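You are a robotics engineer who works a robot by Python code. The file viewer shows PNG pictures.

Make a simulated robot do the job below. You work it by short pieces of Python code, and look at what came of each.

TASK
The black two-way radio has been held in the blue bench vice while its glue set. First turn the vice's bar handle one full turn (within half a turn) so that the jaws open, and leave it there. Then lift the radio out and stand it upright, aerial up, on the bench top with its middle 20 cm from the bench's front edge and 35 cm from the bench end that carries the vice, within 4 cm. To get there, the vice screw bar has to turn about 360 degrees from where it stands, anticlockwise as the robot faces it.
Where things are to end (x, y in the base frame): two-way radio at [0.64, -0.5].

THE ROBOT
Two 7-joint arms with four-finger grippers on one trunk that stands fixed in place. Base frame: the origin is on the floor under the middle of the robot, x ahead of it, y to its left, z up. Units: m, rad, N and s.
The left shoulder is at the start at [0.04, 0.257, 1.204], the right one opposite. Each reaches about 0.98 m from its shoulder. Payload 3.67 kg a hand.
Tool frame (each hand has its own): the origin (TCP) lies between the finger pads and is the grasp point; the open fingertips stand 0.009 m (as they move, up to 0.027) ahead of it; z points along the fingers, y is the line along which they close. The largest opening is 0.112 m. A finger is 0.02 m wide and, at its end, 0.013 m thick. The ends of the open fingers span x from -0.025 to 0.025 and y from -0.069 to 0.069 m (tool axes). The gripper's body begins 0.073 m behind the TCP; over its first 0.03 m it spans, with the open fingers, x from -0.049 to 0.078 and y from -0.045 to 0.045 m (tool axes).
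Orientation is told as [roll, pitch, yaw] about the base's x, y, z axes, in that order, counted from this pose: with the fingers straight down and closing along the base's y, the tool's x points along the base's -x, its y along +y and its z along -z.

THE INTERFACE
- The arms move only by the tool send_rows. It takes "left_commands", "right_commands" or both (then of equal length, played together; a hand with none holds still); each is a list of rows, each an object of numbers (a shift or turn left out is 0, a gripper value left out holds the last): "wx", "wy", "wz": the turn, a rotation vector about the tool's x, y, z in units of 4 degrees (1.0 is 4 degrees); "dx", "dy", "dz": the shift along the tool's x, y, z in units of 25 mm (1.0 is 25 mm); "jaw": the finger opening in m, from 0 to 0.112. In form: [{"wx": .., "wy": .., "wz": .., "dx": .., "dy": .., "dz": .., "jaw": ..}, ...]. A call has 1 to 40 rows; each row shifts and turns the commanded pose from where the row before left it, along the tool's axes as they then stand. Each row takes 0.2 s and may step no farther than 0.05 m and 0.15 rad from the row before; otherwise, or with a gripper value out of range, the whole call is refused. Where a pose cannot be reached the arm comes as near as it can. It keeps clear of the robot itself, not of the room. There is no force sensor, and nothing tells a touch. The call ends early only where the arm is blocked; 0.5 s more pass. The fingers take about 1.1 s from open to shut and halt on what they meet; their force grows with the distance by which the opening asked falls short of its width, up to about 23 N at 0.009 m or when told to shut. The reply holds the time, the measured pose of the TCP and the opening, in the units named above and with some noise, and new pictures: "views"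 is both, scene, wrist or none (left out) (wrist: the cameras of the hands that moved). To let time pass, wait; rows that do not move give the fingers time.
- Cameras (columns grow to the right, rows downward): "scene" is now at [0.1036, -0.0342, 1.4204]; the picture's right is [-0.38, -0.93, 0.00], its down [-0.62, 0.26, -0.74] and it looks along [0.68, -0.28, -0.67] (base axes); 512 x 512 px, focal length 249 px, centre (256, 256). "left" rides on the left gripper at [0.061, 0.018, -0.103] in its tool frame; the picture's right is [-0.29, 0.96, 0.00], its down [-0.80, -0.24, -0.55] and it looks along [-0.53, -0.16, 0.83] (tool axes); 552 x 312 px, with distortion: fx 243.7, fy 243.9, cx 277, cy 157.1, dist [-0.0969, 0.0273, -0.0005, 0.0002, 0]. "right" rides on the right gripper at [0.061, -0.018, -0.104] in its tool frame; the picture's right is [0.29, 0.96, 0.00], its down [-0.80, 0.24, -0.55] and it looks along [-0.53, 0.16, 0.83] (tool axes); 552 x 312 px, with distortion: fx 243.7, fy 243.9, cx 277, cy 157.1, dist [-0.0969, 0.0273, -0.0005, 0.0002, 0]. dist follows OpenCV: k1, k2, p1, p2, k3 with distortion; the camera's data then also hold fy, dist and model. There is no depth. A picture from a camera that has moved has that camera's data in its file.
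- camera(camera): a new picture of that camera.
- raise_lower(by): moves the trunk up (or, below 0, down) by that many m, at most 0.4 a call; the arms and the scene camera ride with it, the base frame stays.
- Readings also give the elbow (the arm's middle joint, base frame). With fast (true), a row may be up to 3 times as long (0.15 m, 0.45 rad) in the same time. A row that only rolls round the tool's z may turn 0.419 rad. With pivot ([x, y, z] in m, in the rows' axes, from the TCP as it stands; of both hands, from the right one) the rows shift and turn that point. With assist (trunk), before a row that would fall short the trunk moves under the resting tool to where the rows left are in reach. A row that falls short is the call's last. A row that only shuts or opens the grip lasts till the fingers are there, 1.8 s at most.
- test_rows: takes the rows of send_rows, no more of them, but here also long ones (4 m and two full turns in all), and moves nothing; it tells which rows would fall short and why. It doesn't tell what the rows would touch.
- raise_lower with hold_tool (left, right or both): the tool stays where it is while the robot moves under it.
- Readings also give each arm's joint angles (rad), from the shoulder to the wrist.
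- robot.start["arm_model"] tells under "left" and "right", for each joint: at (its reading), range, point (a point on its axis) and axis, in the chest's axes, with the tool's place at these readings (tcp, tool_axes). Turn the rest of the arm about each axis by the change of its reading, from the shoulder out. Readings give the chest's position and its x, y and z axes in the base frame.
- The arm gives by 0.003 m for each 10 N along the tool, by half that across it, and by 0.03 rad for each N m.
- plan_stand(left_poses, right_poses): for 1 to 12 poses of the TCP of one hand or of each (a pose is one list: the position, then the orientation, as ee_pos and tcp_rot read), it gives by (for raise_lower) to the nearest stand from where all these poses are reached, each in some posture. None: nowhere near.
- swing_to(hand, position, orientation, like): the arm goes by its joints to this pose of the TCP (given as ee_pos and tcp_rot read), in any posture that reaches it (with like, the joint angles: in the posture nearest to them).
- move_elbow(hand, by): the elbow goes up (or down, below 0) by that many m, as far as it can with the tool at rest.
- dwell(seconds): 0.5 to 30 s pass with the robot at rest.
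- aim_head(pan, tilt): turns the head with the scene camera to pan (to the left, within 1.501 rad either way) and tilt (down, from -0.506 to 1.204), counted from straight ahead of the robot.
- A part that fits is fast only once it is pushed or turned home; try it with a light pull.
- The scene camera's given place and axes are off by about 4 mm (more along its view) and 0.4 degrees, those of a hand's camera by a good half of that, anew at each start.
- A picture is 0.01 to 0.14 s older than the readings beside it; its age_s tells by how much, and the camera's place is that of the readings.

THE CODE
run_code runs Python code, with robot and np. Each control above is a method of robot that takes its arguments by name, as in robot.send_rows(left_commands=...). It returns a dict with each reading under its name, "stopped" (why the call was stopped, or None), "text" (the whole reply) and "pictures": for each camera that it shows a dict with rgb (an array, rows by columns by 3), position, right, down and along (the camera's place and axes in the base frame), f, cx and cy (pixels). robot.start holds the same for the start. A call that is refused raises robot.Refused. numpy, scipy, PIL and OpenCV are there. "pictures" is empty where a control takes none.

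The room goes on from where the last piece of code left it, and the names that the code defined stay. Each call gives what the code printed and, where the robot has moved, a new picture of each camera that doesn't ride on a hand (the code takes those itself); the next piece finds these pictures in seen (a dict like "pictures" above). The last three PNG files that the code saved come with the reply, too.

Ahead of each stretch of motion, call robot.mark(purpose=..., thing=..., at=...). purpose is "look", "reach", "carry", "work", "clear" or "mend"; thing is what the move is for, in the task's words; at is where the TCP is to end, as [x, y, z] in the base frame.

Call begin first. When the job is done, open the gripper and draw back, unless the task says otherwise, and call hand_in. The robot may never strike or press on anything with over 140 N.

Request:
begin()

```text
The code runs in /workdir/runs/start0.
t: 0.0
left_ee_pos: [0.5075, -0.0148, 1.1757]
left_tcp_rot: [0.002, 0.002, 0.0]
left_finger_gap: 0.1119
left_joint angles: [1.614, 0.293, -1.154, 1.6, 1.628, -1.998, 1.328]
left_elbow: [0.3838, 0.3317, 1.2324]
right_ee_pos: [0.3641, -0.3549, 1.261]
right_tcp_rot: [0.0, 0.003, 0.0]
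right_finger_gap: 0.1119
right_joint angles: [0.202, 2.039, 0.377, 2.089, 2.279, -1.794, 0.644]
right_elbow: [0.034, -0.5664, 1.3755]
trunk travel left (down, up): [-0.325, 0.189]
chest position: [0.0042, -0.0015, 1.2034]
chest axes: [[1.0, -0.0002, -0.0038], [0.0002, 1.0, 0.0016], [0.0038, -0.0016, 1.0]]
head pan, tilt: [-0.387, 0.735]
at 0 s; pictures: scene
```

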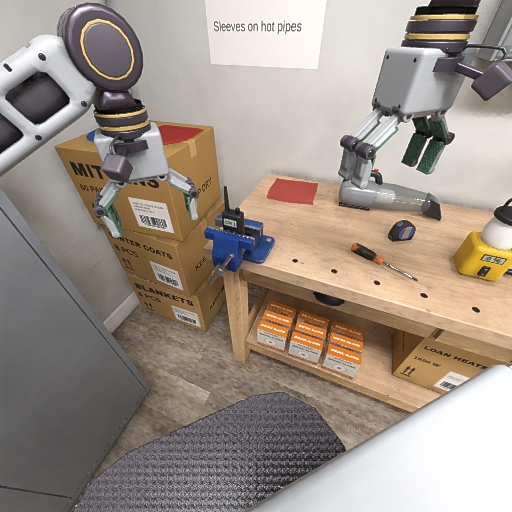

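```python
import numpy as np, cv2, json
from PIL import Image
print(robot.start.keys())
for k,v in robot.start.items():
    if k not in('pictures','text'): print(k,v)
s=robot.start['pictures']['scene']
print({k:v for k,v in s.items() if k!='rgb'})
def save(n,a): Image.fromarray(a).save(n)
def crop(p,x0,y0,x1,y1,k,n):
    a=p['rgb'][y0:y1,x0:x1]
    save(n,cv2.resize(a,None,fx=k,fy=k,interpolation=cv2.INTER_CUBIC))
crop(s,180,170,310,300,7,'a.png')
L=robot.camera(camera='left');R=robot.camera(camera='right')
print(L['text'])
l0=L['pictures']['left'];r0=R['pictures']['right']
crop(l0,0,0,552,312,2,'l.png');crop(r0,0,0,552,312,2,'r.png')
for p in (l0,r0): print({k:v for k,v in p.items() if k!='rgb'})
```

```text
dict_keys(['stopped', 'text', 't', 'left_ee_pos', 'left_tcp_rot', 'left_finger_gap', 'left_joint angles', 'left_elbow', 'right_ee_pos', 'right_tcp_rot', 'right_finger_gap', 'right_joint angles', 'right_elbow', 'trunk travel left (down, up)', 'chest position', 'chest axes', 'head pan, tilt', 'pictures', 'arm_model'])
stopped None
t 0.0
left_ee_pos [0.5075, -0.0148, 1.1757]
left_tcp_rot [0.002, 0.002, 0.0]
left_finger_gap 0.1119
left_joint angles [1.614, 0.293, -1.154, 1.6, 1.628, -1.998, 1.328]
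left_elbow [0.3838, 0.3317, 1.2324]
right_ee_pos [0.3641, -0.3549, 1.261]
right_tcp_rot [0.0, 0.003, 0.0]
right_finger_gap 0.1119
right_joint angles [0.202, 2.039, 0.377, 2.089, 2.279, -1.794, 0.644]
right_elbow [0.034, -0.5664, 1.3755]
trunk travel left (down, up) [-0.325, 0.189]
chest position [0.0042, -0.0015, 1.2034]
chest axes [[1.0, -0.0002, -0.0038], [0.0002, 1.0, 0.0016], [0.0038, -0.0016, 1.0]]
head pan, tilt [-0.387, 0.735]
arm_model {'left': {'at': [1.6153, 0.29391, -1.15366, 1.59959, 1.62804, -1.99753, 1.32767], 'range': [[-1.15192, 2.96706], [-0.40143, 2.56563], [-2.56563, 2.56563], [0.03491, 2.51327], [-2.86234, 2.86234], [-2.00713, 2.00713], [-3.00197, 3.00197]], 'point': [[0.0354, 0.183, 0.0008], [0.0354, 0.2585, 0.0006], [0.1362, 0.289, 0.0055], [0.3793, 0.332, 0.0303], [0.4382, 0.2278, 0.0855], [0.4973, -0.0119, 0.1989], [0.4977, -0.0121, 0.1439]], 'axis': [[0.0, -1.0, 0.0016], [-0.0483, 0.0016, 0.9988], [-0.956, -0.2898, -0.0458], [0.1614, -0.3893, -0.9069], [-0.2173, 0.8823, -0.4174], [-0.9703, -0.2418, -0.0059], [-0.0067, 0.0023, 1.0]], 'slides': [False, False, False, False, False, False, False], 'tcp': [0.4988, -0.0124, -0.0226], 'tool_axes': [[-1.0, -0.0011, -0.0067], [-0.0011, 1.0, -0.0023], [0.0067, -0.0023, -1.0]]}, 'right': {'at': [0.20211, 2.03837, 0.37699, 2.08864, 2.2787, -1.79402, 0.64385], 'range': [[-1.15192, 2.96706], [-0.40143, 2.56563], [-2.56563, 2.56563], [0.03491, 2.51327], [-2.86234, 2.86234], [-2.00713, 2.00713], [-3.00197, 3.00197]], 'point': [[0.0354, -0.1792, 0.0013], [0.0354, -0.2546, 0.0015], [0.0257, -0.3487, 0.0481], [0.0303, -0.5627, 0.1736], [0.1406, -0.5101, 0.223], [0.352, -0.3508, 0.2842], [0.3524, -0.351, 0.2292]], 'axis': [[0.0, -1.0, 0.0016], [-0.9789, -0.0003, -0.2045], [-0.0922, -0.8919, 0.4427], [-0.53, 0.4203, 0.7365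], [0.7781, 0.5863, 0.2253], [0.6008, -0.7994, 0.0057], [0.0066, -0.0021, -1.0]], 'slides': [False, False, False, False, False, False, False], 'tcp': [0.3535, -0.3513, 0.0628], 'tool_axes': [[-1.0, -0.0006, -0.0066], [-0.0006, 1.0, -0.0021], [0.0066, -0.0021, -1.0]]}}
{'position': array([ 0.1036, -0.0342,  1.4204]), 'right': array([-0.3786, -0.9255,  0.    ]), 'down': array([-0.6238,  0.2552, -0.7388]), 'along': array([ 0.6838, -0.2797, -0.6739]), 'f': 249.2, 'cx': 256.0, 'cy': 256.0, 'age_s': 0.129}
taken
{'position': array([0.4467, 0.0019, 1.2782]), 'right': array([2.860e-01, 9.583e-01, 7.000e-04]), 'down': array([ 0.7977, -0.2384,  0.554 ]), 'along': array([ 0.5311, -0.1579, -0.8325]), 'f': 243.7, 'cx': 277.0, 'cy': 157.1, 'fy': 243.9, 'dist': array([-0.0969,  0.0273, -0.0005,  0.0002,  0.    ]), 'model': 'radial', 'age_s': 0.12}
{'position': array([ 0.3042, -0.3742,  1.3636]), 'right': array([-0.2878,  0.9577,  0.0014]), 'down': array([0.7981, 0.239 , 0.5531]), 'along': array([ 0.5293,  0.1604, -0.8331]), 'f': 243.7, 'cx': 277.0, 'cy': 157.1, 'fy': 243.9, 'dist': array([-0.0969,  0.0273, -0.0005,  0.0002,  0.    ]), 'model': 'radial', 'age_s': 0.13}
at 0 s; pictures: a.png, l.png, r.png
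```

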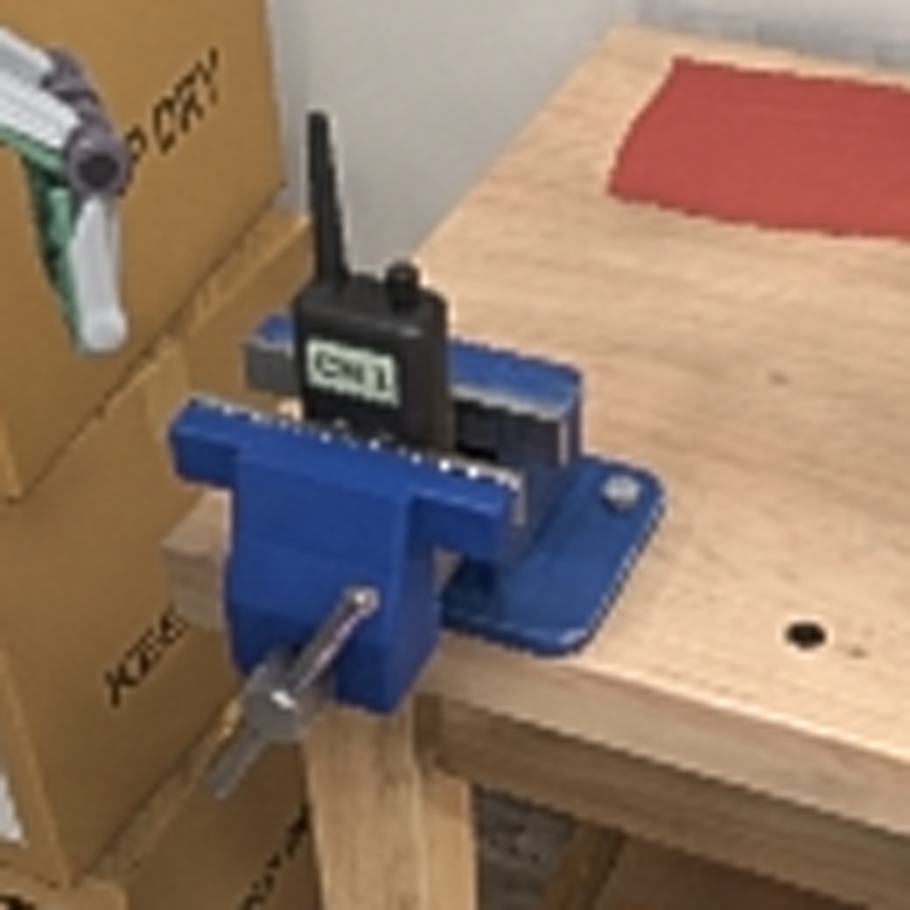

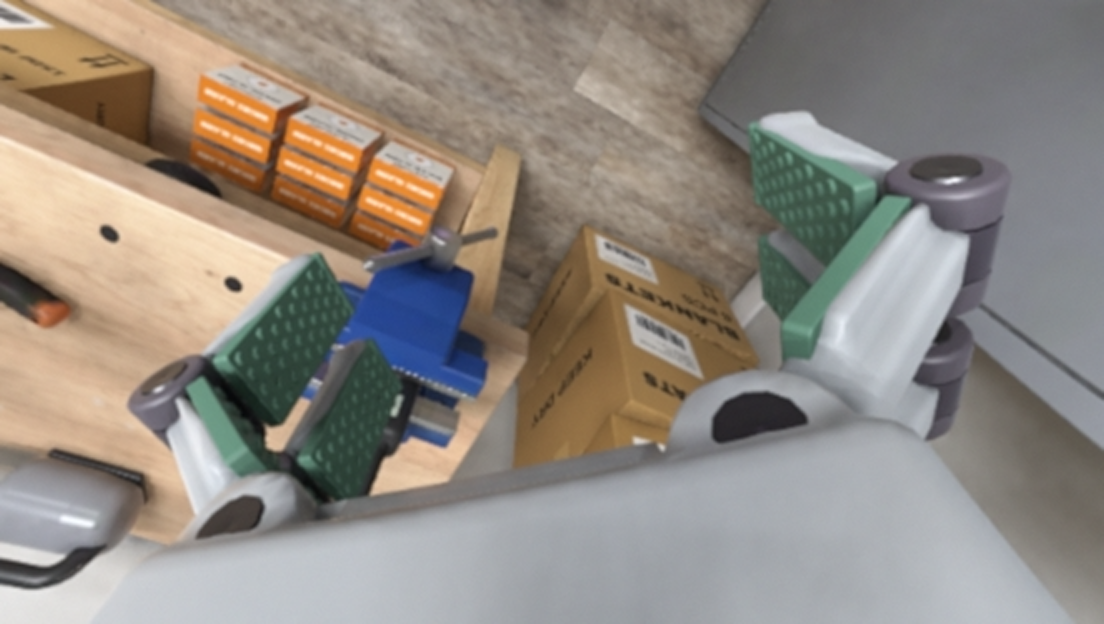

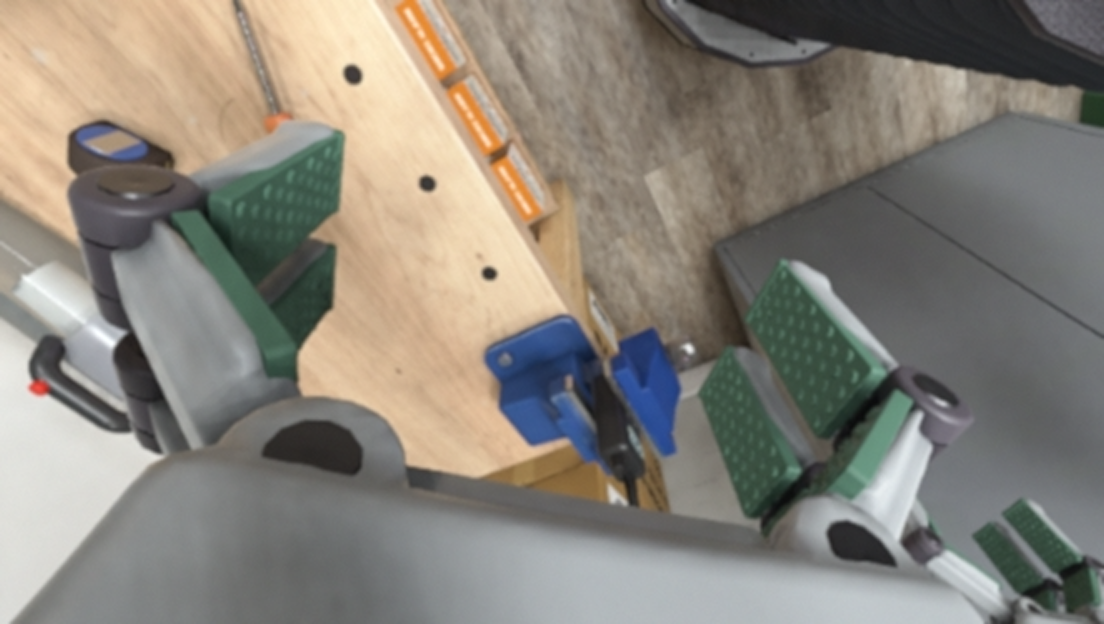

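```python
from scipy.spatial.transform import Rotation as Rot
def ray(p,u,v):
    if 'dist' in p:
        K=np.array([[p['f'],0,p['cx']],[0,p['fy'],p['cy']],[0,0,1.]])
        x,y=cv2.undistortPointsIter(np.array([[[u,v]]],float),K,np.array(p['dist']),None,None,(3,100,1e-9))[0,0]
    else: x,y=(u-p['cx'])/p['f'],(v-p['cy'])/p['f']
    d=x*np.array(p['right'])+y*np.array(p['down'])+np.array(p['along'])
    return np.array(p['position']),d/np.linalg.norm(d)
def proj(p,P):
    q=np.array(P)-p['position'];z=q@p['along'];x=q@p['right']/z;y=q@p['down']/z
    if 'dist' in p:
        k1,k2,p1,p2,k3=p['dist'];r=x*x+y*y;c=1+k1*r+k2*r*r+k3*r**3
        x,y=x*c+2*p1*x*y+p2*(r+2*x*x),y*c+p1*(r+2*y*y)+2*p2*x*y
    return np.array([p['cx']+p['f']*x,p['cy']+p.get('fy',p['f'])*y])
def tri(*obs):
    A=np.zeros((3,3));b=np.zeros(3)
    for p,u,v in obs:
        o,d=ray(p,u,v);M=np.eye(3)-np.outer(d,d);A+=M;b+=M@o
    P=np.linalg.solve(A,b)
    return P,[np.round(proj(p,P)-[u,v],1) for p,u,v in obs]
def onz(p,u,v,z):
    o,d=ray(p,u,v);return o+d*(z-o[2])/d[2]
def gcrop(p,x0,y0,x1,y1,k,n,pts=(),step=10):
    a=cv2.resize(np.ascontiguousarray(p['rgb'][y0:y1,x0:x1]),None,fx=k,fy=k,interpolation=cv2.INTER_CUBIC)
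    for x in range((x0//step+1)*step,x1,step):
        X=int((x-x0+.5)*k);cv2.line(a,(X,0),(X,8),(255,255,0),1);cv2.putText(a,str(x),(X-12,20),0,.4,(255,255,0),1)
    for y in range((y0//step+1)*step,y1,step):
        Y=int((y-y0+.5)*k);cv2.line(a,(0,Y),(8,Y),(255,255,0),1);cv2.putText(a,str(y),(10,Y+4),0,.4,(255,255,0),1)
    for P in pts:
        u,v=proj(p,P);cv2.circle(a,(int((u-x0+.5)*k),int((v-y0+.5)*k)),3,(255,0,255),-1)
    save(n,a)
gcrop(l0,160,90,280,240,7,'l.png');gcrop(r0,230,120,370,270,7,'r.png')
gcrop(s,190,180,290,290,9,'a.png')
```

```text
at 0 s; pictures: l.png, r.png, a.png
```

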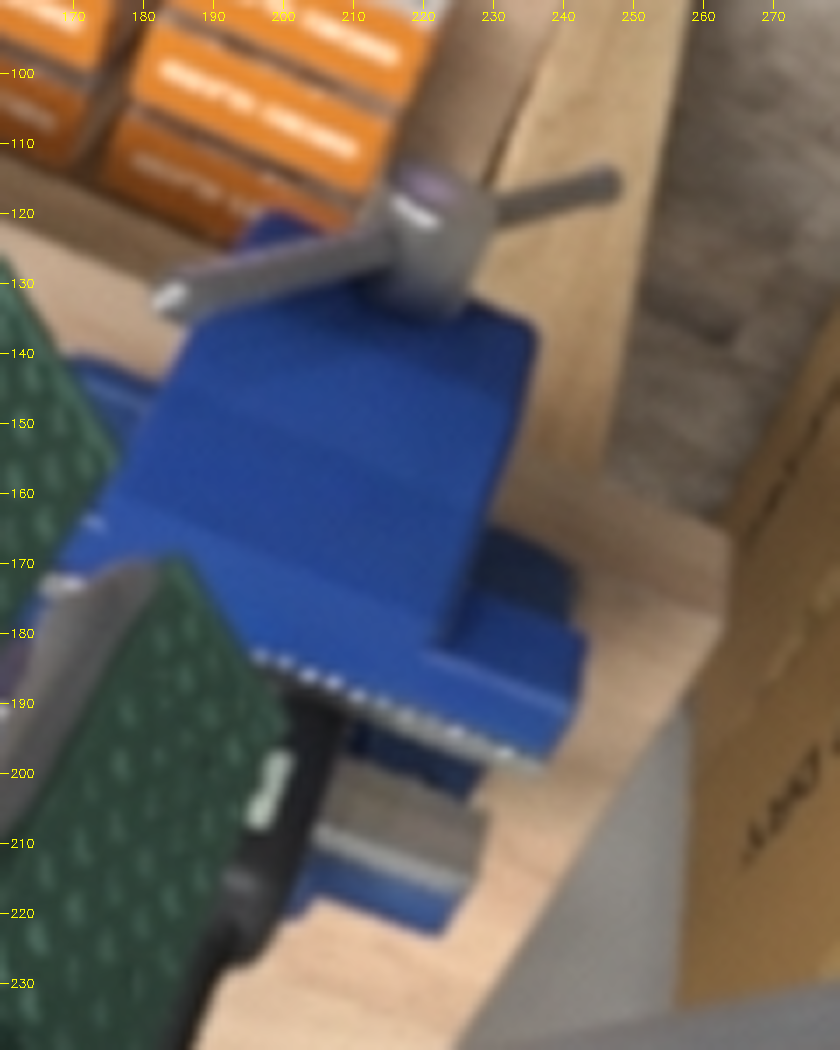

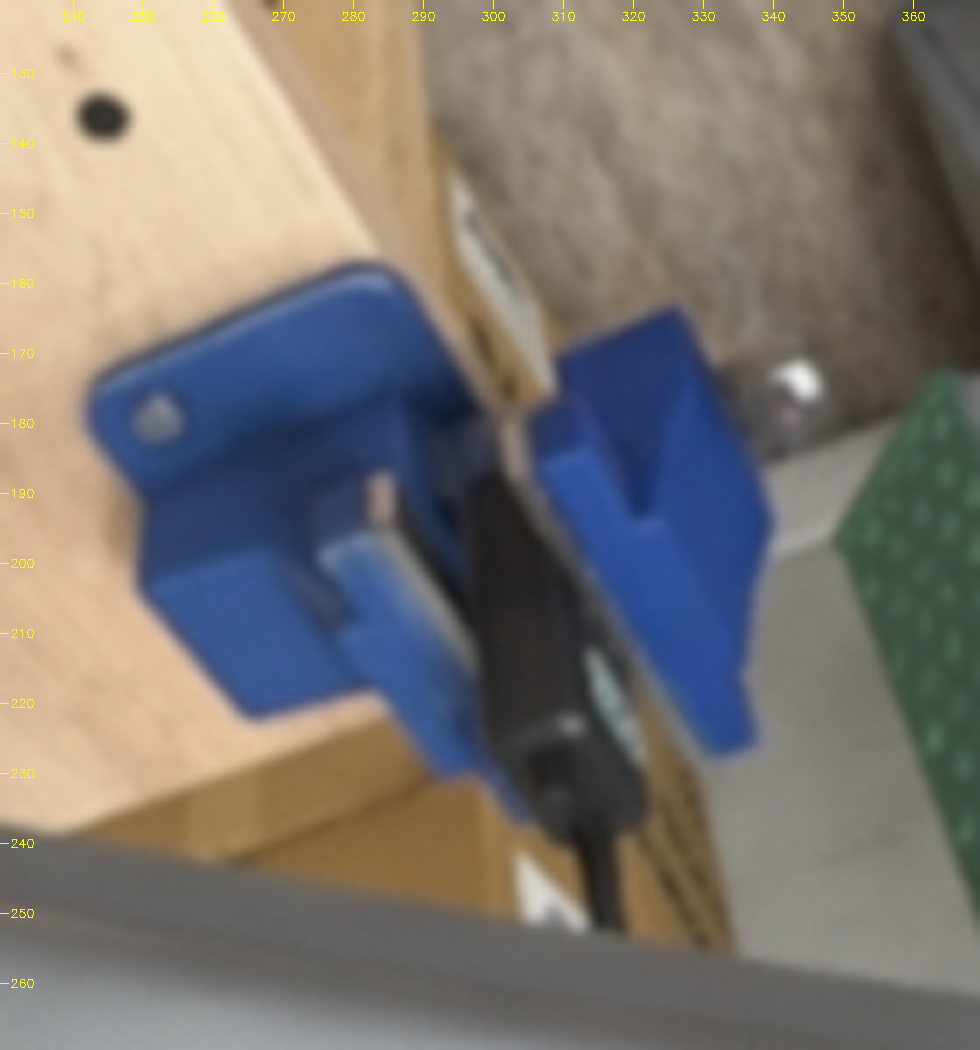

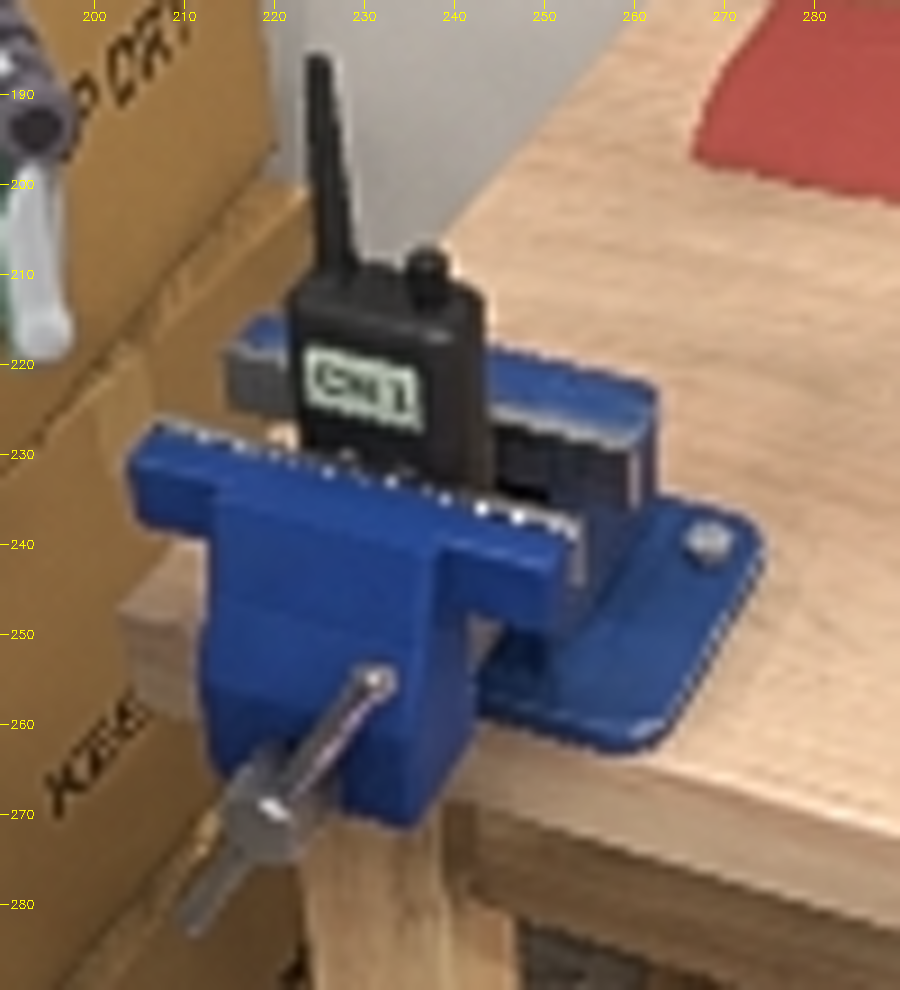

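```python
np.set_printoptions(precision=4,suppress=True)
def blob(p,u,v,r=6):
    g=p['rgb'][int(v)-r:int(v)+r+1,int(u)-r:int(u)+r+1].astype(float).sum(2)
    w=np.clip(np.median(g)*0.8-g,0,None);yy,xx=np.mgrid[:2*r+1,:2*r+1]
    return (p,int(u)-r+(w*xx).sum()/w.sum(),int(v)-r+(w*yy).sum()/w.sum())
print('h1',tri(blob(s,295,261),blob(r0,244,136),blob(l0,117,142)))
print('h2',tri(blob(s,334,271),blob(r0,213,92),blob(l0,55,117)))
print('h3',tri(blob(s,376,282),blob(r0,176,37,8)))
print('up',tri((s,231.2,255),(l0,183.8,132.5),(r0,343.5,174.5)))
print('up',tri((s,231.2,255),(l0,183.8,132.5)))
print('lo',tri((s,210.8,281.7),(l0,246,116)))
print('hub',tri((s,218.5,271.8),(l0,221,115.5)))
print('bolt',tri((s,268.2,239.5),(r0,252,179)))
print('jaw front-left top',tri((s,203.6,231),(l0,241,191.5),(r0,337.5,226)))
print('jaw front-right top',tri((s,251,241.5),(r0,307,186.5)))
print('bench corner',tri((s,202.5,247),(l0,262.5,178)))
print('knob',tri((s,237,208),(r0,309,233.5)))
print('radio top front right',tri((s,240,217),(r0,312.5,222.5)))
crop(s,256,130,512,386,4,'a.png')
```

```text
h1 (array([ 0.5792, -0.3648,  0.882 ]), [array([1.5, 1.1]), array([1.4, 1. ]), array([0.6, 1.8])])
h2 (array([ 0.4949, -0.449 ,  0.8829]), [array([1.2, 1.1]), array([1.2, 1. ]), array([-0. ,  1.7])])
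h3 (array([ 0.411 , -0.5336,  0.8851]), [array([0.8, 0.3]), array([0.5, 1.2])])
up (array([ 0.5548, -0.1591,  0.9905]), [array([3.1, 2.7]), array([ 1.2, -1.3]), array([0.9, 5.4])])
up (array([ 0.549 , -0.1508,  1.0082]), [array([ 0.2, -0.3]), array([ 0.4, -0.4])])
lo (array([ 0.5998, -0.0983,  0.8812]), [array([ 0.7, -0.6]), array([ 1.2, -0.9])])
hub (array([ 0.562 , -0.1165,  0.9502]), [array([ 0.4, -0.4]), array([ 0.7, -0.6])])
bolt (array([ 0.6888, -0.3217,  0.8951]), [array([1.1, 1.5]), array([0.3, 2.5])])
jaw front-left top (array([ 0.6726, -0.1177,  1.0018]), [array([2.8, 1. ]), array([3. , 2.2]), array([1.7, 0.5])])
jaw front-right top (array([ 0.5956, -0.2225,  0.9901]), [array([0.6, 0.9]), array([0.2, 1.5])])
bench corner (array([ 0.7105, -0.1043,  0.9221]), [array([ 0.1, -0.2]), array([ 0.3, -0.2])])
knob (array([ 0.6495, -0.2058,  1.0656]), [array([1. , 1.9]), array([0.3, 3. ])])
radio top front right (array([ 0.629 , -0.2054,  1.0524]), [array([0.6, 1.1]), array([0.2, 1.8])])
at 0 s; pictures: a.png
```

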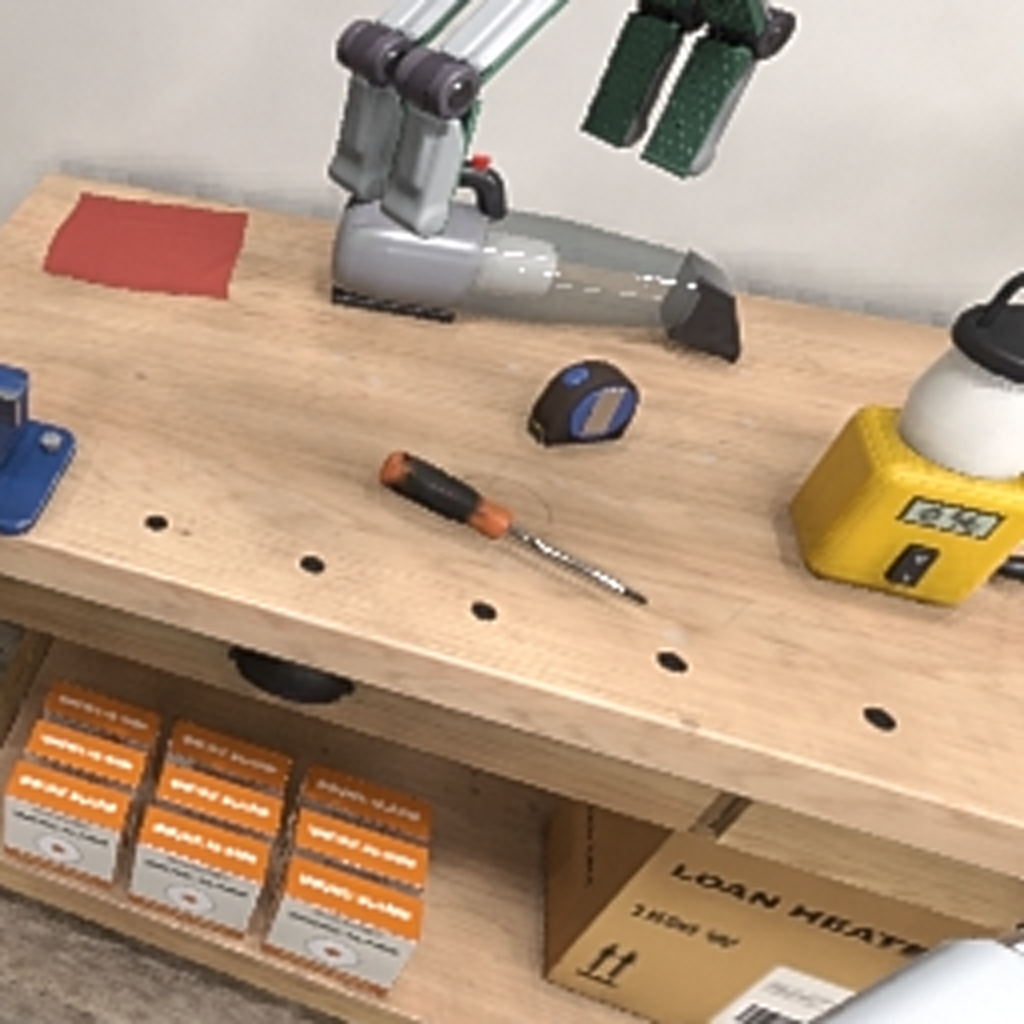

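```python
gcrop(s,90,220,380,400,4,'a.png',step=20)
gcrop(l0,0,0,400,240,3,'l.png',step=20)
gcrop(r0,0,0,400,240,3,'r.png',step=20)
```

```text
at 0 s; pictures: a.png, l.png, r.png
```

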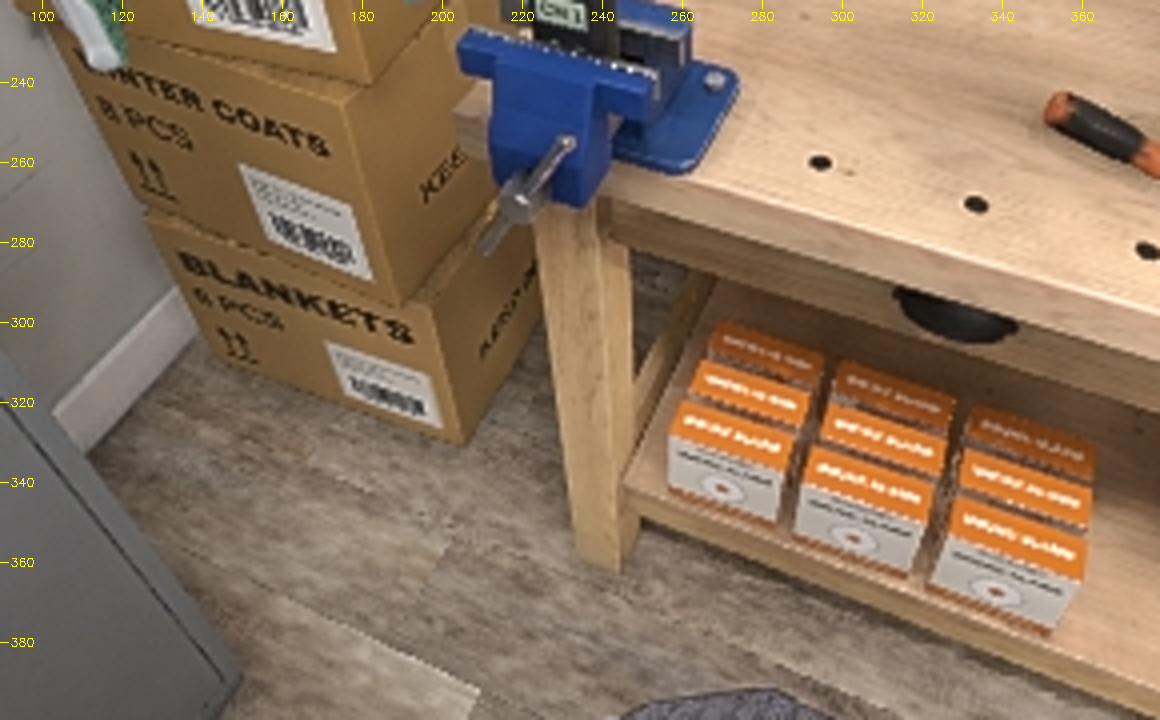

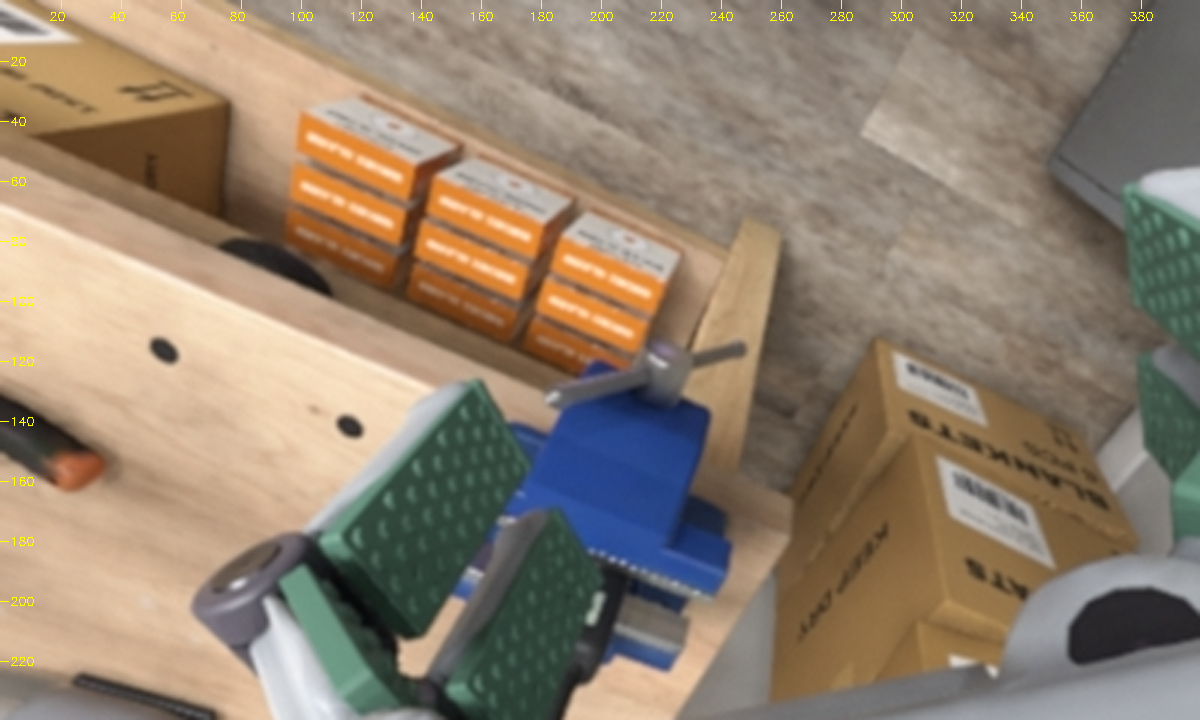

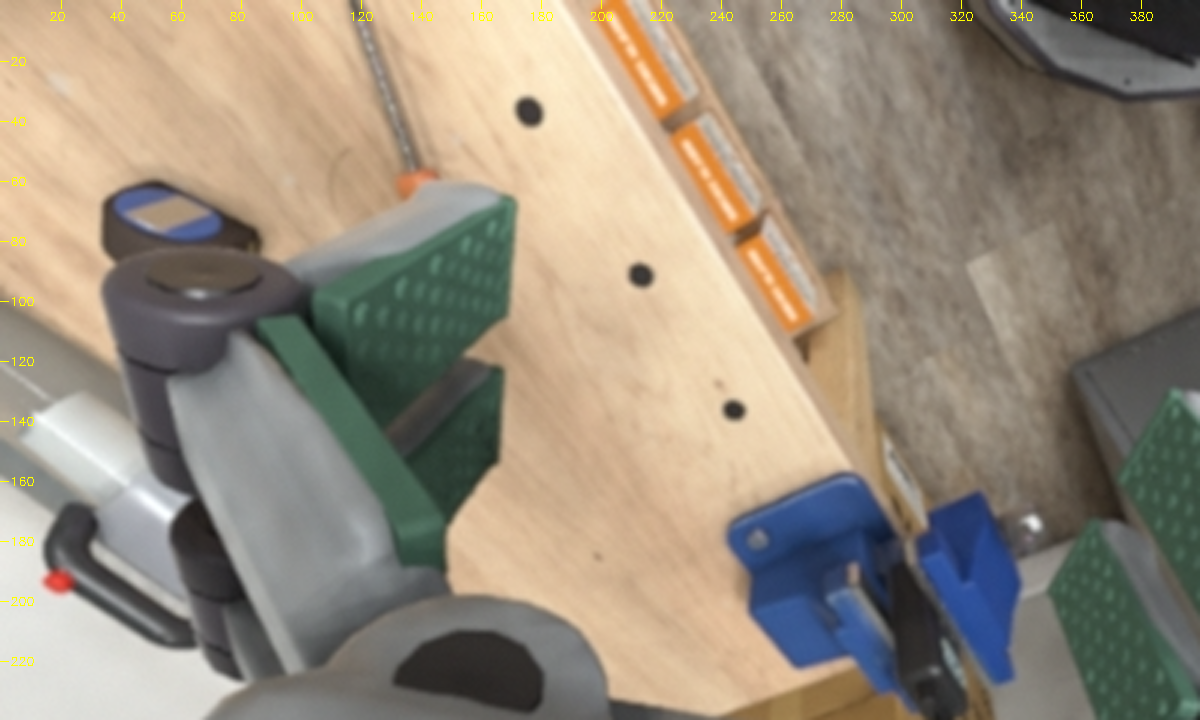

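```python
from scipy.optimize import least_squares
def adj(p,x):
    q=dict(p);Rm=Rot.from_rotvec(x[3:]).as_matrix()
    q['position']=p['position']+x[:3]
    for k in('right','down','along'): q[k]=Rm@p[k]
    return q
cams0={'s':s,'l':l0,'r':r0}
def B(c,u,v,r=6): return (c,)+blob(cams0[c],u,v,r)[1:]+(0.3,)
pts={
'plank':([('s',209.3,391.5,1),('l',287,43.7,1),('r',322,88,1)],0),
'boxc':([('s',205.3,330.3,.7),('l',292,112.3,.7)],0),
'leg':([('s',244.3,362.5,1),('l',248,72.5,1),('r',282.5,90.5,1)],0),
'g1':([('s',269.7,341.5,.4),('l',209.3,79.3,.4)],None),
'g2':([('s',302.5,353.8,.4),('l',171,61,.4)],None),
'g3':([('s',338.5,367.3,.4),('l',130.7,41.7,.4)],None),
'lb1':([('s',199.5,326.5,.7),('l',296.7,116.3,.7)],None),
'lb2':([('s',182.3,289.5,.7),('l',311.7,151.7,.7)],None),
'red':([('s',376,170.2,.6),('r',19,193.3,.6)],None),
'kn1':([('s',291,223.7,.5),('r',198.7,184.7,.5)],'b'),
'kn2':([('s',301.7,262.3,.6),('r',239,127.5,.6),('l',104.7,136,.6)],'b'),
'h1':([B('s',295,261),B('r',244,136),B('l',117,142)],'b'),
'h2':([B('s',334,271),B('r',213,92),B('l',55,117)],'b'),
'h3':([B('s',376,282),B('r',176,37,8)],'b'),
'bolt':([('s',268.2,239.5,.5),('r',252,179,.5)],None),
'up':([('s',231.2,255.2,.6),('l',183.8,132.5,.6),('r',343.5,174.5,1.5)],None),
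'lo':([('s',210.8,281.7,.6),('l',246,116,.6)],None),
'hub':([('s',218.5,271.8,.7),('l',221,115.5,.7)],None),
'jl':([('s',203.6,231,.8),('l',241,191.5,.8),('r',337.5,226,.8)],None),
'jr':([('s',251,241.5,.8),('r',307,186.5,.8)],None),
'corner':([('s',202.5,247,.7),('l',262.5,178,.7)],'b'),
'knob':([('s',237,208,.7),('r',309,233.5,.7)],None),
'rtfr':([('s',240,217,1),('r',312.5,222.5,1)],None),
}
names=list(pts)
X0=np.concatenate([np.zeros(18),[.885]]+[tri(*[(cams0[c],u,v) for c,u,v,_ in pts[n][0]])[0] for n in names])
def res(X):
    C={c:adj(cams0[c],X[6*i:6*i+6]) for i,c in enumerate('slr')};r=[]
    r+=list(X[:3]/.004)+list(X[3:6]/.007)
    for i in(1,2): r+=list(X[6*i:6*i+3]/.0025)+list(X[6*i+3:6*i+6]/.005)
    for i,n in enumerate(names):
        P=X[19+3*i:22+3*i]
        for c,u,v,sg in pts[n][0]: r+=list((proj(C[c],P)-[u,v])/sg)
        z=pts[n][1]
        if z is not None: r.append((P[2]-(X[18] if z=='b' else z))/.001)
    return np.array(r)
sol=least_squares(res,X0,loss='soft_l1');X=sol.x
print(X[:18].reshape(3,6),X[18],sol.cost)
C={c:adj(cams0[c],X[6*i:6*i+6]) for i,c in enumerate('slr')}
Pw={n:X[19+3*i:22+3*i] for i,n in enumerate(names)}
for n in names: print(n,Pw[n],[np.round(proj(C[c],Pw[n])-[u,v],1) for c,u,v,_ in pts[n][0]])
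```

```text
[[ 0.0019 -0.0035 -0.0089 -0.0006  0.005  -0.0075]
 [ 0.0005  0.0019  0.0009  0.0028 -0.0024  0.0024]
 [-0.0014 -0.0005  0.0006 -0.0021  0.0013  0.0005]] 0.8718583342246541 13.530286381670312
plank [ 0.6422 -0.0004 -0.    ] [array([0.1, 0.1]), array([-0.6,  0.1]), array([0.7, 0.5])]
boxc [ 1.0015 -0.0677  0.    ] [array([-0.2,  0.2]), array([-0.2,  0.2])]
leg [ 0.7192 -0.2236  0.    ] [array([-0.3, -0.5]), array([ 0.7, -0.5]), array([-1.1, -0.6])]
g1 [ 0.6362 -0.3338  0.2965] [array([-0.,  0.]), array([-0.,  0.])]
g2 [ 0.5232 -0.4497  0.2942] [array([ 0.1, -0.1]), array([ 0.1, -0.1])]
g3 [ 0.4087 -0.5686  0.2887] [array([ 0.1, -0.1]), array([ 0.1, -0. ])]
lb1 [ 1.0052 -0.0432  0.0579] [array([ 0.2, -0.1]), array([ 0.2, -0.1])]
lb2 [ 1.0246 -0.0086  0.4034] [array([ 0., -0.]), array([ 0., -0.])]
red [ 0.7558 -0.7895  1.0235] [array([-0.1, -0.1]), array([-0. , -0.1])]
kn1 [ 0.759  -0.4542  0.8718] [array([0.2, 0.1]), array([0.1, 0.2])]
kn2 [ 0.5633 -0.3852  0.8717] [array([0.2, 0.4]), array([0.3, 0.2]), array([-0.2,  0.3])]
h1 [ 0.5814 -0.3696  0.8718] [array([-0., -0.]), array([ 0. , -0.1]), array([-0. ,  0.1])]
h2 [ 0.4961 -0.4552  0.872 ] [array([-0. ,  0.1]), array([-0.,  0.]), array([0., 0.])]
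h3 [ 0.4102 -0.541   0.872 ] [array([-0.1, -0. ]), array([-0.1, -0.1])]
bolt [ 0.6829 -0.325   0.8918] [array([0.2, 0.4]), array([0. , 0.3])]
up [ 0.5591 -0.1608  0.9864] [array([ 0.2, -0.3]), array([ 0.1, -0.4]), array([-1.1,  6.4])]
lo [ 0.6151 -0.1057  0.8499] [array([ 0., -0.]), array([ 0., -0.])]
hub [ 0.5737 -0.1246  0.9243] [array([-0.1,  0.1]), array([-0.1,  0.1])]
jl [ 0.6742 -0.1199  0.996 ] [array([ 0.3, -0.7]), array([ 0.2, -0. ]), array([ 0.1, -0.4])]
jr [ 0.5898 -0.2256  0.9887] [array([-0.4, -0.6]), array([-0. , -0.5])]
corner [ 0.7515 -0.1168  0.8719] [array([-0. ,  0.7]), array([-0. ,  0.3])]
knob [ 0.6419 -0.2095  1.0638] [array([0.1, 0.2]), array([0. , 0.2])]
rtfr [ 0.622  -0.2088  1.0514] [array([-0.3, -0.7]), array([-0. , -0.6])]
at 0 s; pictures: none, as the robot has not moved
```

```python
AM=robot.start['arm_model']
chest=np.array(robot.start['chest position']);CA=np.array(robot.start['chest axes']).T
R0=np.diag([-1.,1,-1])
def rpy2R(r): return Rot.from_euler('xyz',r).as_matrix()@R0
def R2rpy(Rm): return Rot.from_matrix(Rm@R0.T).as_euler('xyz')
def fk(h,q,ch=None,all=False):
    m=AM[h];Rm=np.eye(3);t=np.zeros(3);J=[]
    for i in range(7):
        a=np.array(m['axis'][i]);a/=np.linalg.norm(a);p=np.array(m['point'][i])
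        J.append(Rm@p+t)
        Ri=Rot.from_rotvec(a*(q[i]-m['at'][i])).as_matrix()
        t=Rm@(p-Ri@p)+t;Rm=Rm@Ri
    c=chest if ch is None else ch
    P=c+CA@(Rm@np.array(m['tcp'])+t);T=CA@Rm@np.array(m['tool_axes']).T
    if all: return P,T,[c+CA@j for j in J]
    return P,T
for h in('left','right'):
    P,T,J=fk(h,robot.start[h+'_joint angles'],all=True);print(P,R2rpy(T),J[3],robot.start[h+'_ee_pos'])
def ik(h,P,T,q0,ch=None,w=1e-3,fix=None,free7=False):
    rg=np.array(AM[h]['range']).copy()
    if free7: rg[6]=[-9,9]
    def f(q):
        p,t=fk(h,q,ch);r=[p-P,.3*Rot.from_matrix(t@T.T).as_rotvec(),w*(q-q0)]
        if fix is not None: r.append([q[fix[0]]-fix[1]])
        return np.concatenate(r)
    so=least_squares(f,np.clip(q0,rg[:,0]+1e-3,rg[:,1]-1e-3),bounds=(rg[:,0],rg[:,1]))
    return so.x,np.linalg.norm(so.fun[:6])
n=np.array([1,-1,0])/2**.5;e=np.array([-1,-1,0])/2**.5;Z=np.array([0,0,1.])
Cb=np.array([.587,-.133,.918])
def bdir(a): return np.sin(np.radians(a))*e+np.cos(np.radians(a))*Z
def frame(x,z):
    z=z/np.linalg.norm(z);x=x-z*(x@z);x/=np.linalg.norm(x);return np.column_stack([x,np.cross(z,x),z])
rng=np.random.default_rng(0)
rg=np.array(AM['left']['range']);out=[]
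for k in range(60):
    q0=rng.uniform(rg[:,0],rg[:,1])
    q,er=ik('left',Cb,frame(bdir(30),n),q0,free7=True)
    if er<2e-3: q[6]=(q[6]+np.pi)%(2*np.pi)-np.pi;out.append(q)
for q in sorted(out,key=lambda q:(q[5]>0,q[2])): print(np.round(q,2),fk('left',q,all=True)[2][3])
```

```text
[ 0.5025 -0.0143  1.1781] [ 0.0002 -0.0016 -0.    ] [0.3838 0.3301 1.2323] [0.5075, -0.0148, 1.1757]
[ 0.3578 -0.3529  1.2642] [-0.0011 -0.0024  0.0005] [ 0.035  -0.5644  1.3762] [0.3641, -0.3549, 1.261]
[ 1.78  0.01 -2.57  1.73 -0.6  -1.16 -0.93] [0.389  0.2416 1.2519]
[ 1.78  0.01 -2.57  1.73 -0.6  -1.16 -0.93] [0.389  0.2416 1.2519]
[ 1.4   0.37 -2.1   1.73 -0.84 -0.85 -1.34] [0.3701 0.3573 1.1319]
[ 1.19  0.45 -1.86  1.73 -0.9  -0.71 -1.51] [0.3427 0.3823 1.074 ]
[ 1.13  0.47 -1.79  1.73 -0.91 -0.67 -1.56] [0.3342 0.3863 1.0592]
[ 0.61  0.43 -1.2   1.73 -0.83 -0.34 -2.13] [0.239  0.3752 0.9382]
[ 0.44  0.35 -1.01  1.73 -0.58 -0.24 -2.54] [0.2002 0.3515 0.9046]
[ 0.43  0.34 -0.99  1.73 -0.54 -0.23 -2.59] [0.1968 0.349  0.902 ]
[ 0.21  0.16 -0.73  1.73  0.39 -0.21  2.49] [0.1361 0.2908 0.8666]
[ 0.17  0.11 -0.68  1.73  0.56 -0.23  2.26] [0.1236 0.2753 0.8621]
[ 0.07 -0.03 -0.54  1.73  0.82 -0.34  1.83] [0.0915 0.2285 0.8564]
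[ 0.02 -0.13 -0.46  1.73  0.89 -0.41  1.66] [0.0741 0.1972 0.8583]
[-0.01 -0.19 -0.42  1.73  0.91 -0.45  1.57] [0.0649 0.178  0.8613]
[-0.09 -0.4  -0.28  1.73  0.92 -0.61  1.33] [0.041  0.1118 0.8827]
[-0.09 -0.4  -0.28  1.73  0.92 -0.62  1.33] [0.041  0.1116 0.8828]
[-0.09 -0.4  -0.28  1.73  0.92 -0.62  1.33] [0.0409 0.1115 0.8828]
[-0.09 -0.4  -0.28  1.73  0.92 -0.62  1.33] [0.0409 0.1115 0.8828]
[ 1.25  0.43 -1.92  1.73  2.26  0.75  1.68] [0.3511 0.377  1.0897]
[ 1.19  0.45 -1.85  1.73  2.24  0.71  1.63] [0.3424 0.3824 1.0734]
[ 1.03  0.48 -1.67  1.73  2.22  0.61  1.5 ] [0.3179 0.3906 1.0332]
[ 0.94  0.48 -1.57  1.73  2.22  0.55  1.42] [0.3031 0.3918 1.0121]
[ 0.76  0.47 -1.37  1.73  2.24  0.44  1.23] [0.2695 0.387  0.9702]
[ 0.71  0.46 -1.31  1.73  2.26  0.41  1.17] [0.2604 0.3841 0.9601]
[ 0.35  0.29 -0.9   1.73  2.86  0.2   0.2 ] [0.1764 0.3322 0.8878]
[ 0.23  0.18 -0.76  1.73 -2.86  0.2  -0.5 ] [0.1437 0.2995 0.8698]
[ 0.23  0.18 -0.76  1.73 -2.86  0.2  -0.5 ] [0.1436 0.2994 0.8698]
[ 0.23  0.18 -0.76  1.73 -2.86  0.2  -0.5 ] [0.1436 0.2994 0.8698]
[ 0.23  0.18 -0.76  1.73 -2.86  0.2  -0.5 ] [0.1436 0.2994 0.8698]
[ 0.23  0.18 -0.76  1.73 -2.86  0.2  -0.5 ] [0.1436 0.2994 0.8698]
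[ 0.23  0.18 -0.76  1.73 -2.86  0.2  -0.5 ] [0.1436 0.2994 0.8698]
[ 0.23  0.18 -0.76  1.73 -2.86  0.2  -0.5 ] [0.1436 0.2994 0.8698]
[ 0.23  0.18 -0.76  1.73 -2.86  0.2  -0.5 ] [0.1436 0.2993 0.8698]
[ 0.18  0.12 -0.69  1.73 -2.62  0.23 -0.83] [0.1267 0.2793 0.8631]
[ 0.1   0.01 -0.58  1.73 -2.37  0.3  -1.21] [0.1003 0.2425 0.857 ]
[ 0.01 -0.15 -0.45  1.73 -2.24  0.43 -1.52] [0.0707 0.1903 0.8592]
[-0.01 -0.19 -0.42  1.73 -2.23  0.45 -1.57] [0.0652 0.1785 0.8612]
[-0.09 -0.4  -0.28  1.73 -2.22  0.62 -1.81] [0.0411 0.1116 0.8828]
at 0 s; pictures: none, as the robot has not moved
```

```python
print('cab corner',onz(C['s'],150,389,0),onz(C['l'],349,52,0),onz(C['r'],357,122.5,0))
print('cab bottom edge',onz(C['r'],505,57,0),onz(C['r'],435,90,0),onz(C['l'],383,0,0),onz(C['s'],75,497,0))
pc=onz(C['s'],150,389,0)
for z in(.3,.6,.9,1.2,1.5): print(z,proj(C['s'],pc+[0,0,z]),proj(C['l'],pc+[0,0,z]),proj(C['r'],pc+[0,0,z]))
crop(s,0,0,256,512,2,'a.png')
gcrop(C['l'],0,0,552,312,2,'l.png',pts=[pc+[0,0,z] for z in (0,.3,.6,.8,.9,1.0)],step=40)
```

```text
cab corner [0.7756 0.2862 0.    ] [0.765  0.2909 0.    ] [0.7774 0.2861 0.    ]
cab bottom edge [0.1531 0.9175 0.    ] [0.4445 0.6407 0.    ] [0.577  0.4778 0.    ] [0.4641 0.6078 0.    ]
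0.3 [130.8435 363.903 ] [367.4833  69.2441] [373.0442 147.3365]
0.6 [103.1543 327.6112] [399.7382  94.9705] [396.1722 184.6925]
0.9 [ 59.5865 270.5075] [464.478  148.7257] [432.4002 244.8471]
1.2 [-19.0093 167.4935] [747.1483 351.3363] [502.0343 359.0359]
1.5 [-203.2721  -74.0167] [-329853.784  -287027.1922] [1813.0344 2048.0326]
at 0 s; pictures: a.png, l.png
```

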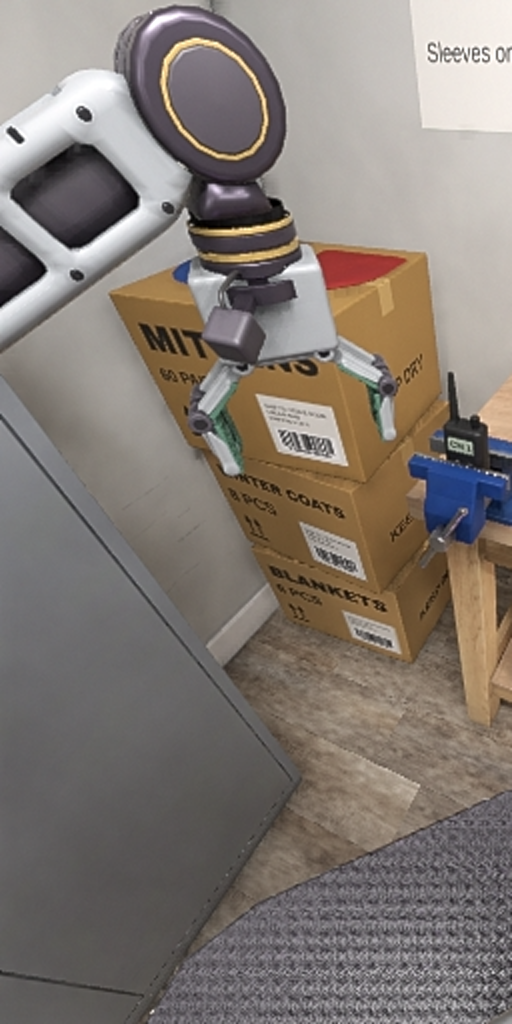

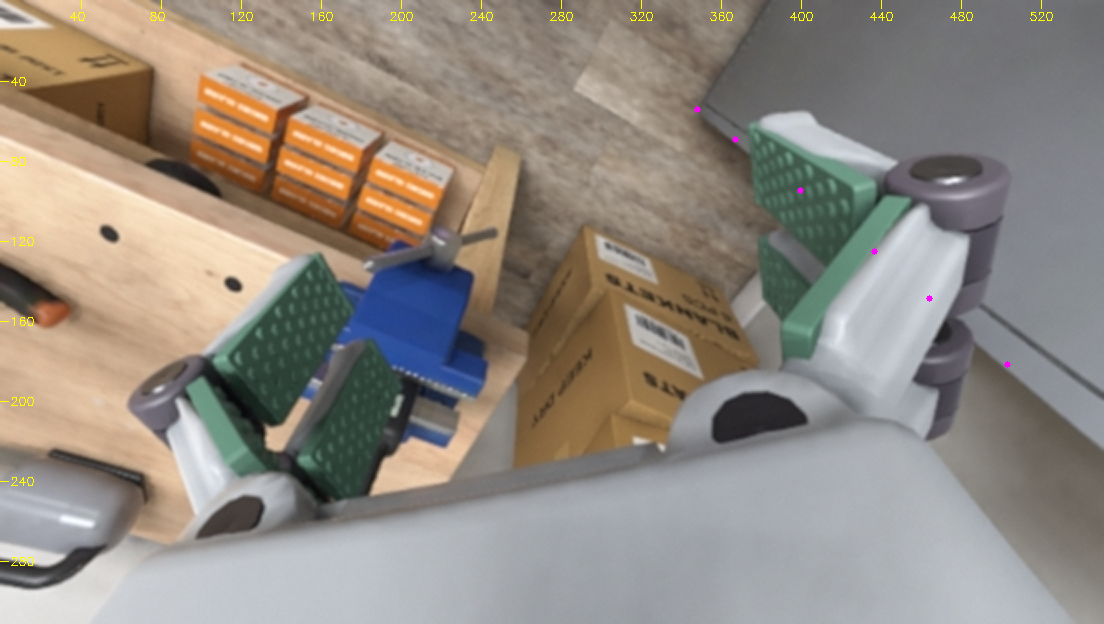

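```python
def rows_from(P0,T0,poses,jaws=None):
    rows=[];P,T=P0,T0
    for i,(p,t) in enumerate(poses):
        d=T.T@(p-P)/.025;w=np.degrees(Rot.from_matrix(T.T@t).as_rotvec())/4
        r=dict(dx=float(d[0]),dy=float(d[1]),dz=float(d[2]),wx=float(w[0]),wy=float(w[1]),wz=float(w[2]))
        if jaws is not None and jaws[i] is not None: r['jaw']=float(jaws[i])
        rows.append(r);P,T=p,t
    return rows
def pose(rd,h): return np.array(rd[h+'_ee_pos']),rpy2R(rd[h+'_tcp_rot'])
PL,TL=pose(robot.start,'left');PR,TR=pose(robot.start,'right')
def grip_pose(a,r,sx=1,back=.012,Cc=None,nn=None):
    Cc=Cb if Cc is None else Cc
    return Cc+r*bdir(a)-back*n,frame(sx*bdir(a),n)
for r in(.048,0,-.048):
  for sx in(1,-1):
    poses=[grip_pose(30,r,sx,.11),grip_pose(30,r,sx)]+[grip_pose(30-k*15,r,sx) for k in range(1,25)]
    t=robot.test_rows(left_commands=rows_from(PL,TL,poses))
    print(r,sx,t['text'])
print(t.keys())
```

```text
0.048 1 left hand would fall short: row 13, 14, 15, 16, 17, 18, 19, 20, 21, 22, 23, 24, 25, 26 (row 13: joint 5, 7 at its end (1 is at the shoulder); short by 0.002 m and 0.07 rad; another posture of the arm reaches the last pose; with assist the robot looks for a place from which the rows are in reach)
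0.048 -1 left hand would fall short: row 18, 19, 20, 21, 22, 23, 24, 25, 26 (row 18: the arm would meet the robot's body; short by 0.01 m and 0.209 rad; another posture of the arm reaches the last pose; with assist the robot looks for a place from which the rows are in reach)
0 1 left hand would fall short: row 14, 15, 16, 17, 18, 19, 20, 21, 22, 23, 24, 25, 26 (row 14: joint 5, 7 at its end (1 is at the shoulder); short by 0.003 m and 0.297 rad; another posture of the arm reaches the last pose; with assist the robot looks for a place from which the rows are in reach)
0 -1 left hand would fall short: row 18, 19, 20, 21, 22, 23, 24, 25, 26 (row 18: the arm would meet the robot's body; short by 0.0 m and 0.105 rad; another posture of the arm reaches the last pose; with assist the robot looks for a place from which the rows are in reach)
-0.048 1 left hand would fall short: row 14, 15, 16, 17, 18, 19, 20, 21, 22, 23, 24, 25, 26 (row 14: joint 5, 7 at its end (1 is at the shoulder); short by 0.015 m and 0.279 rad; another posture of the arm reaches the last pose; with assist the robot looks for a place from which the rows are in reach)
-0.048 -1 left hand would fall short: row 19, 20, 21, 22, 23, 24, 25, 26 (row 19: the arm would meet the robot's body; short by 0.012 m and 0.262 rad; another posture of the arm reaches the last pose; with assist the robot looks for a place from which the rows are in reach)
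dict_keys(['stopped', 'text', 'left hand would fall short', 'pictures'])
at 0 s; pictures: scene
```

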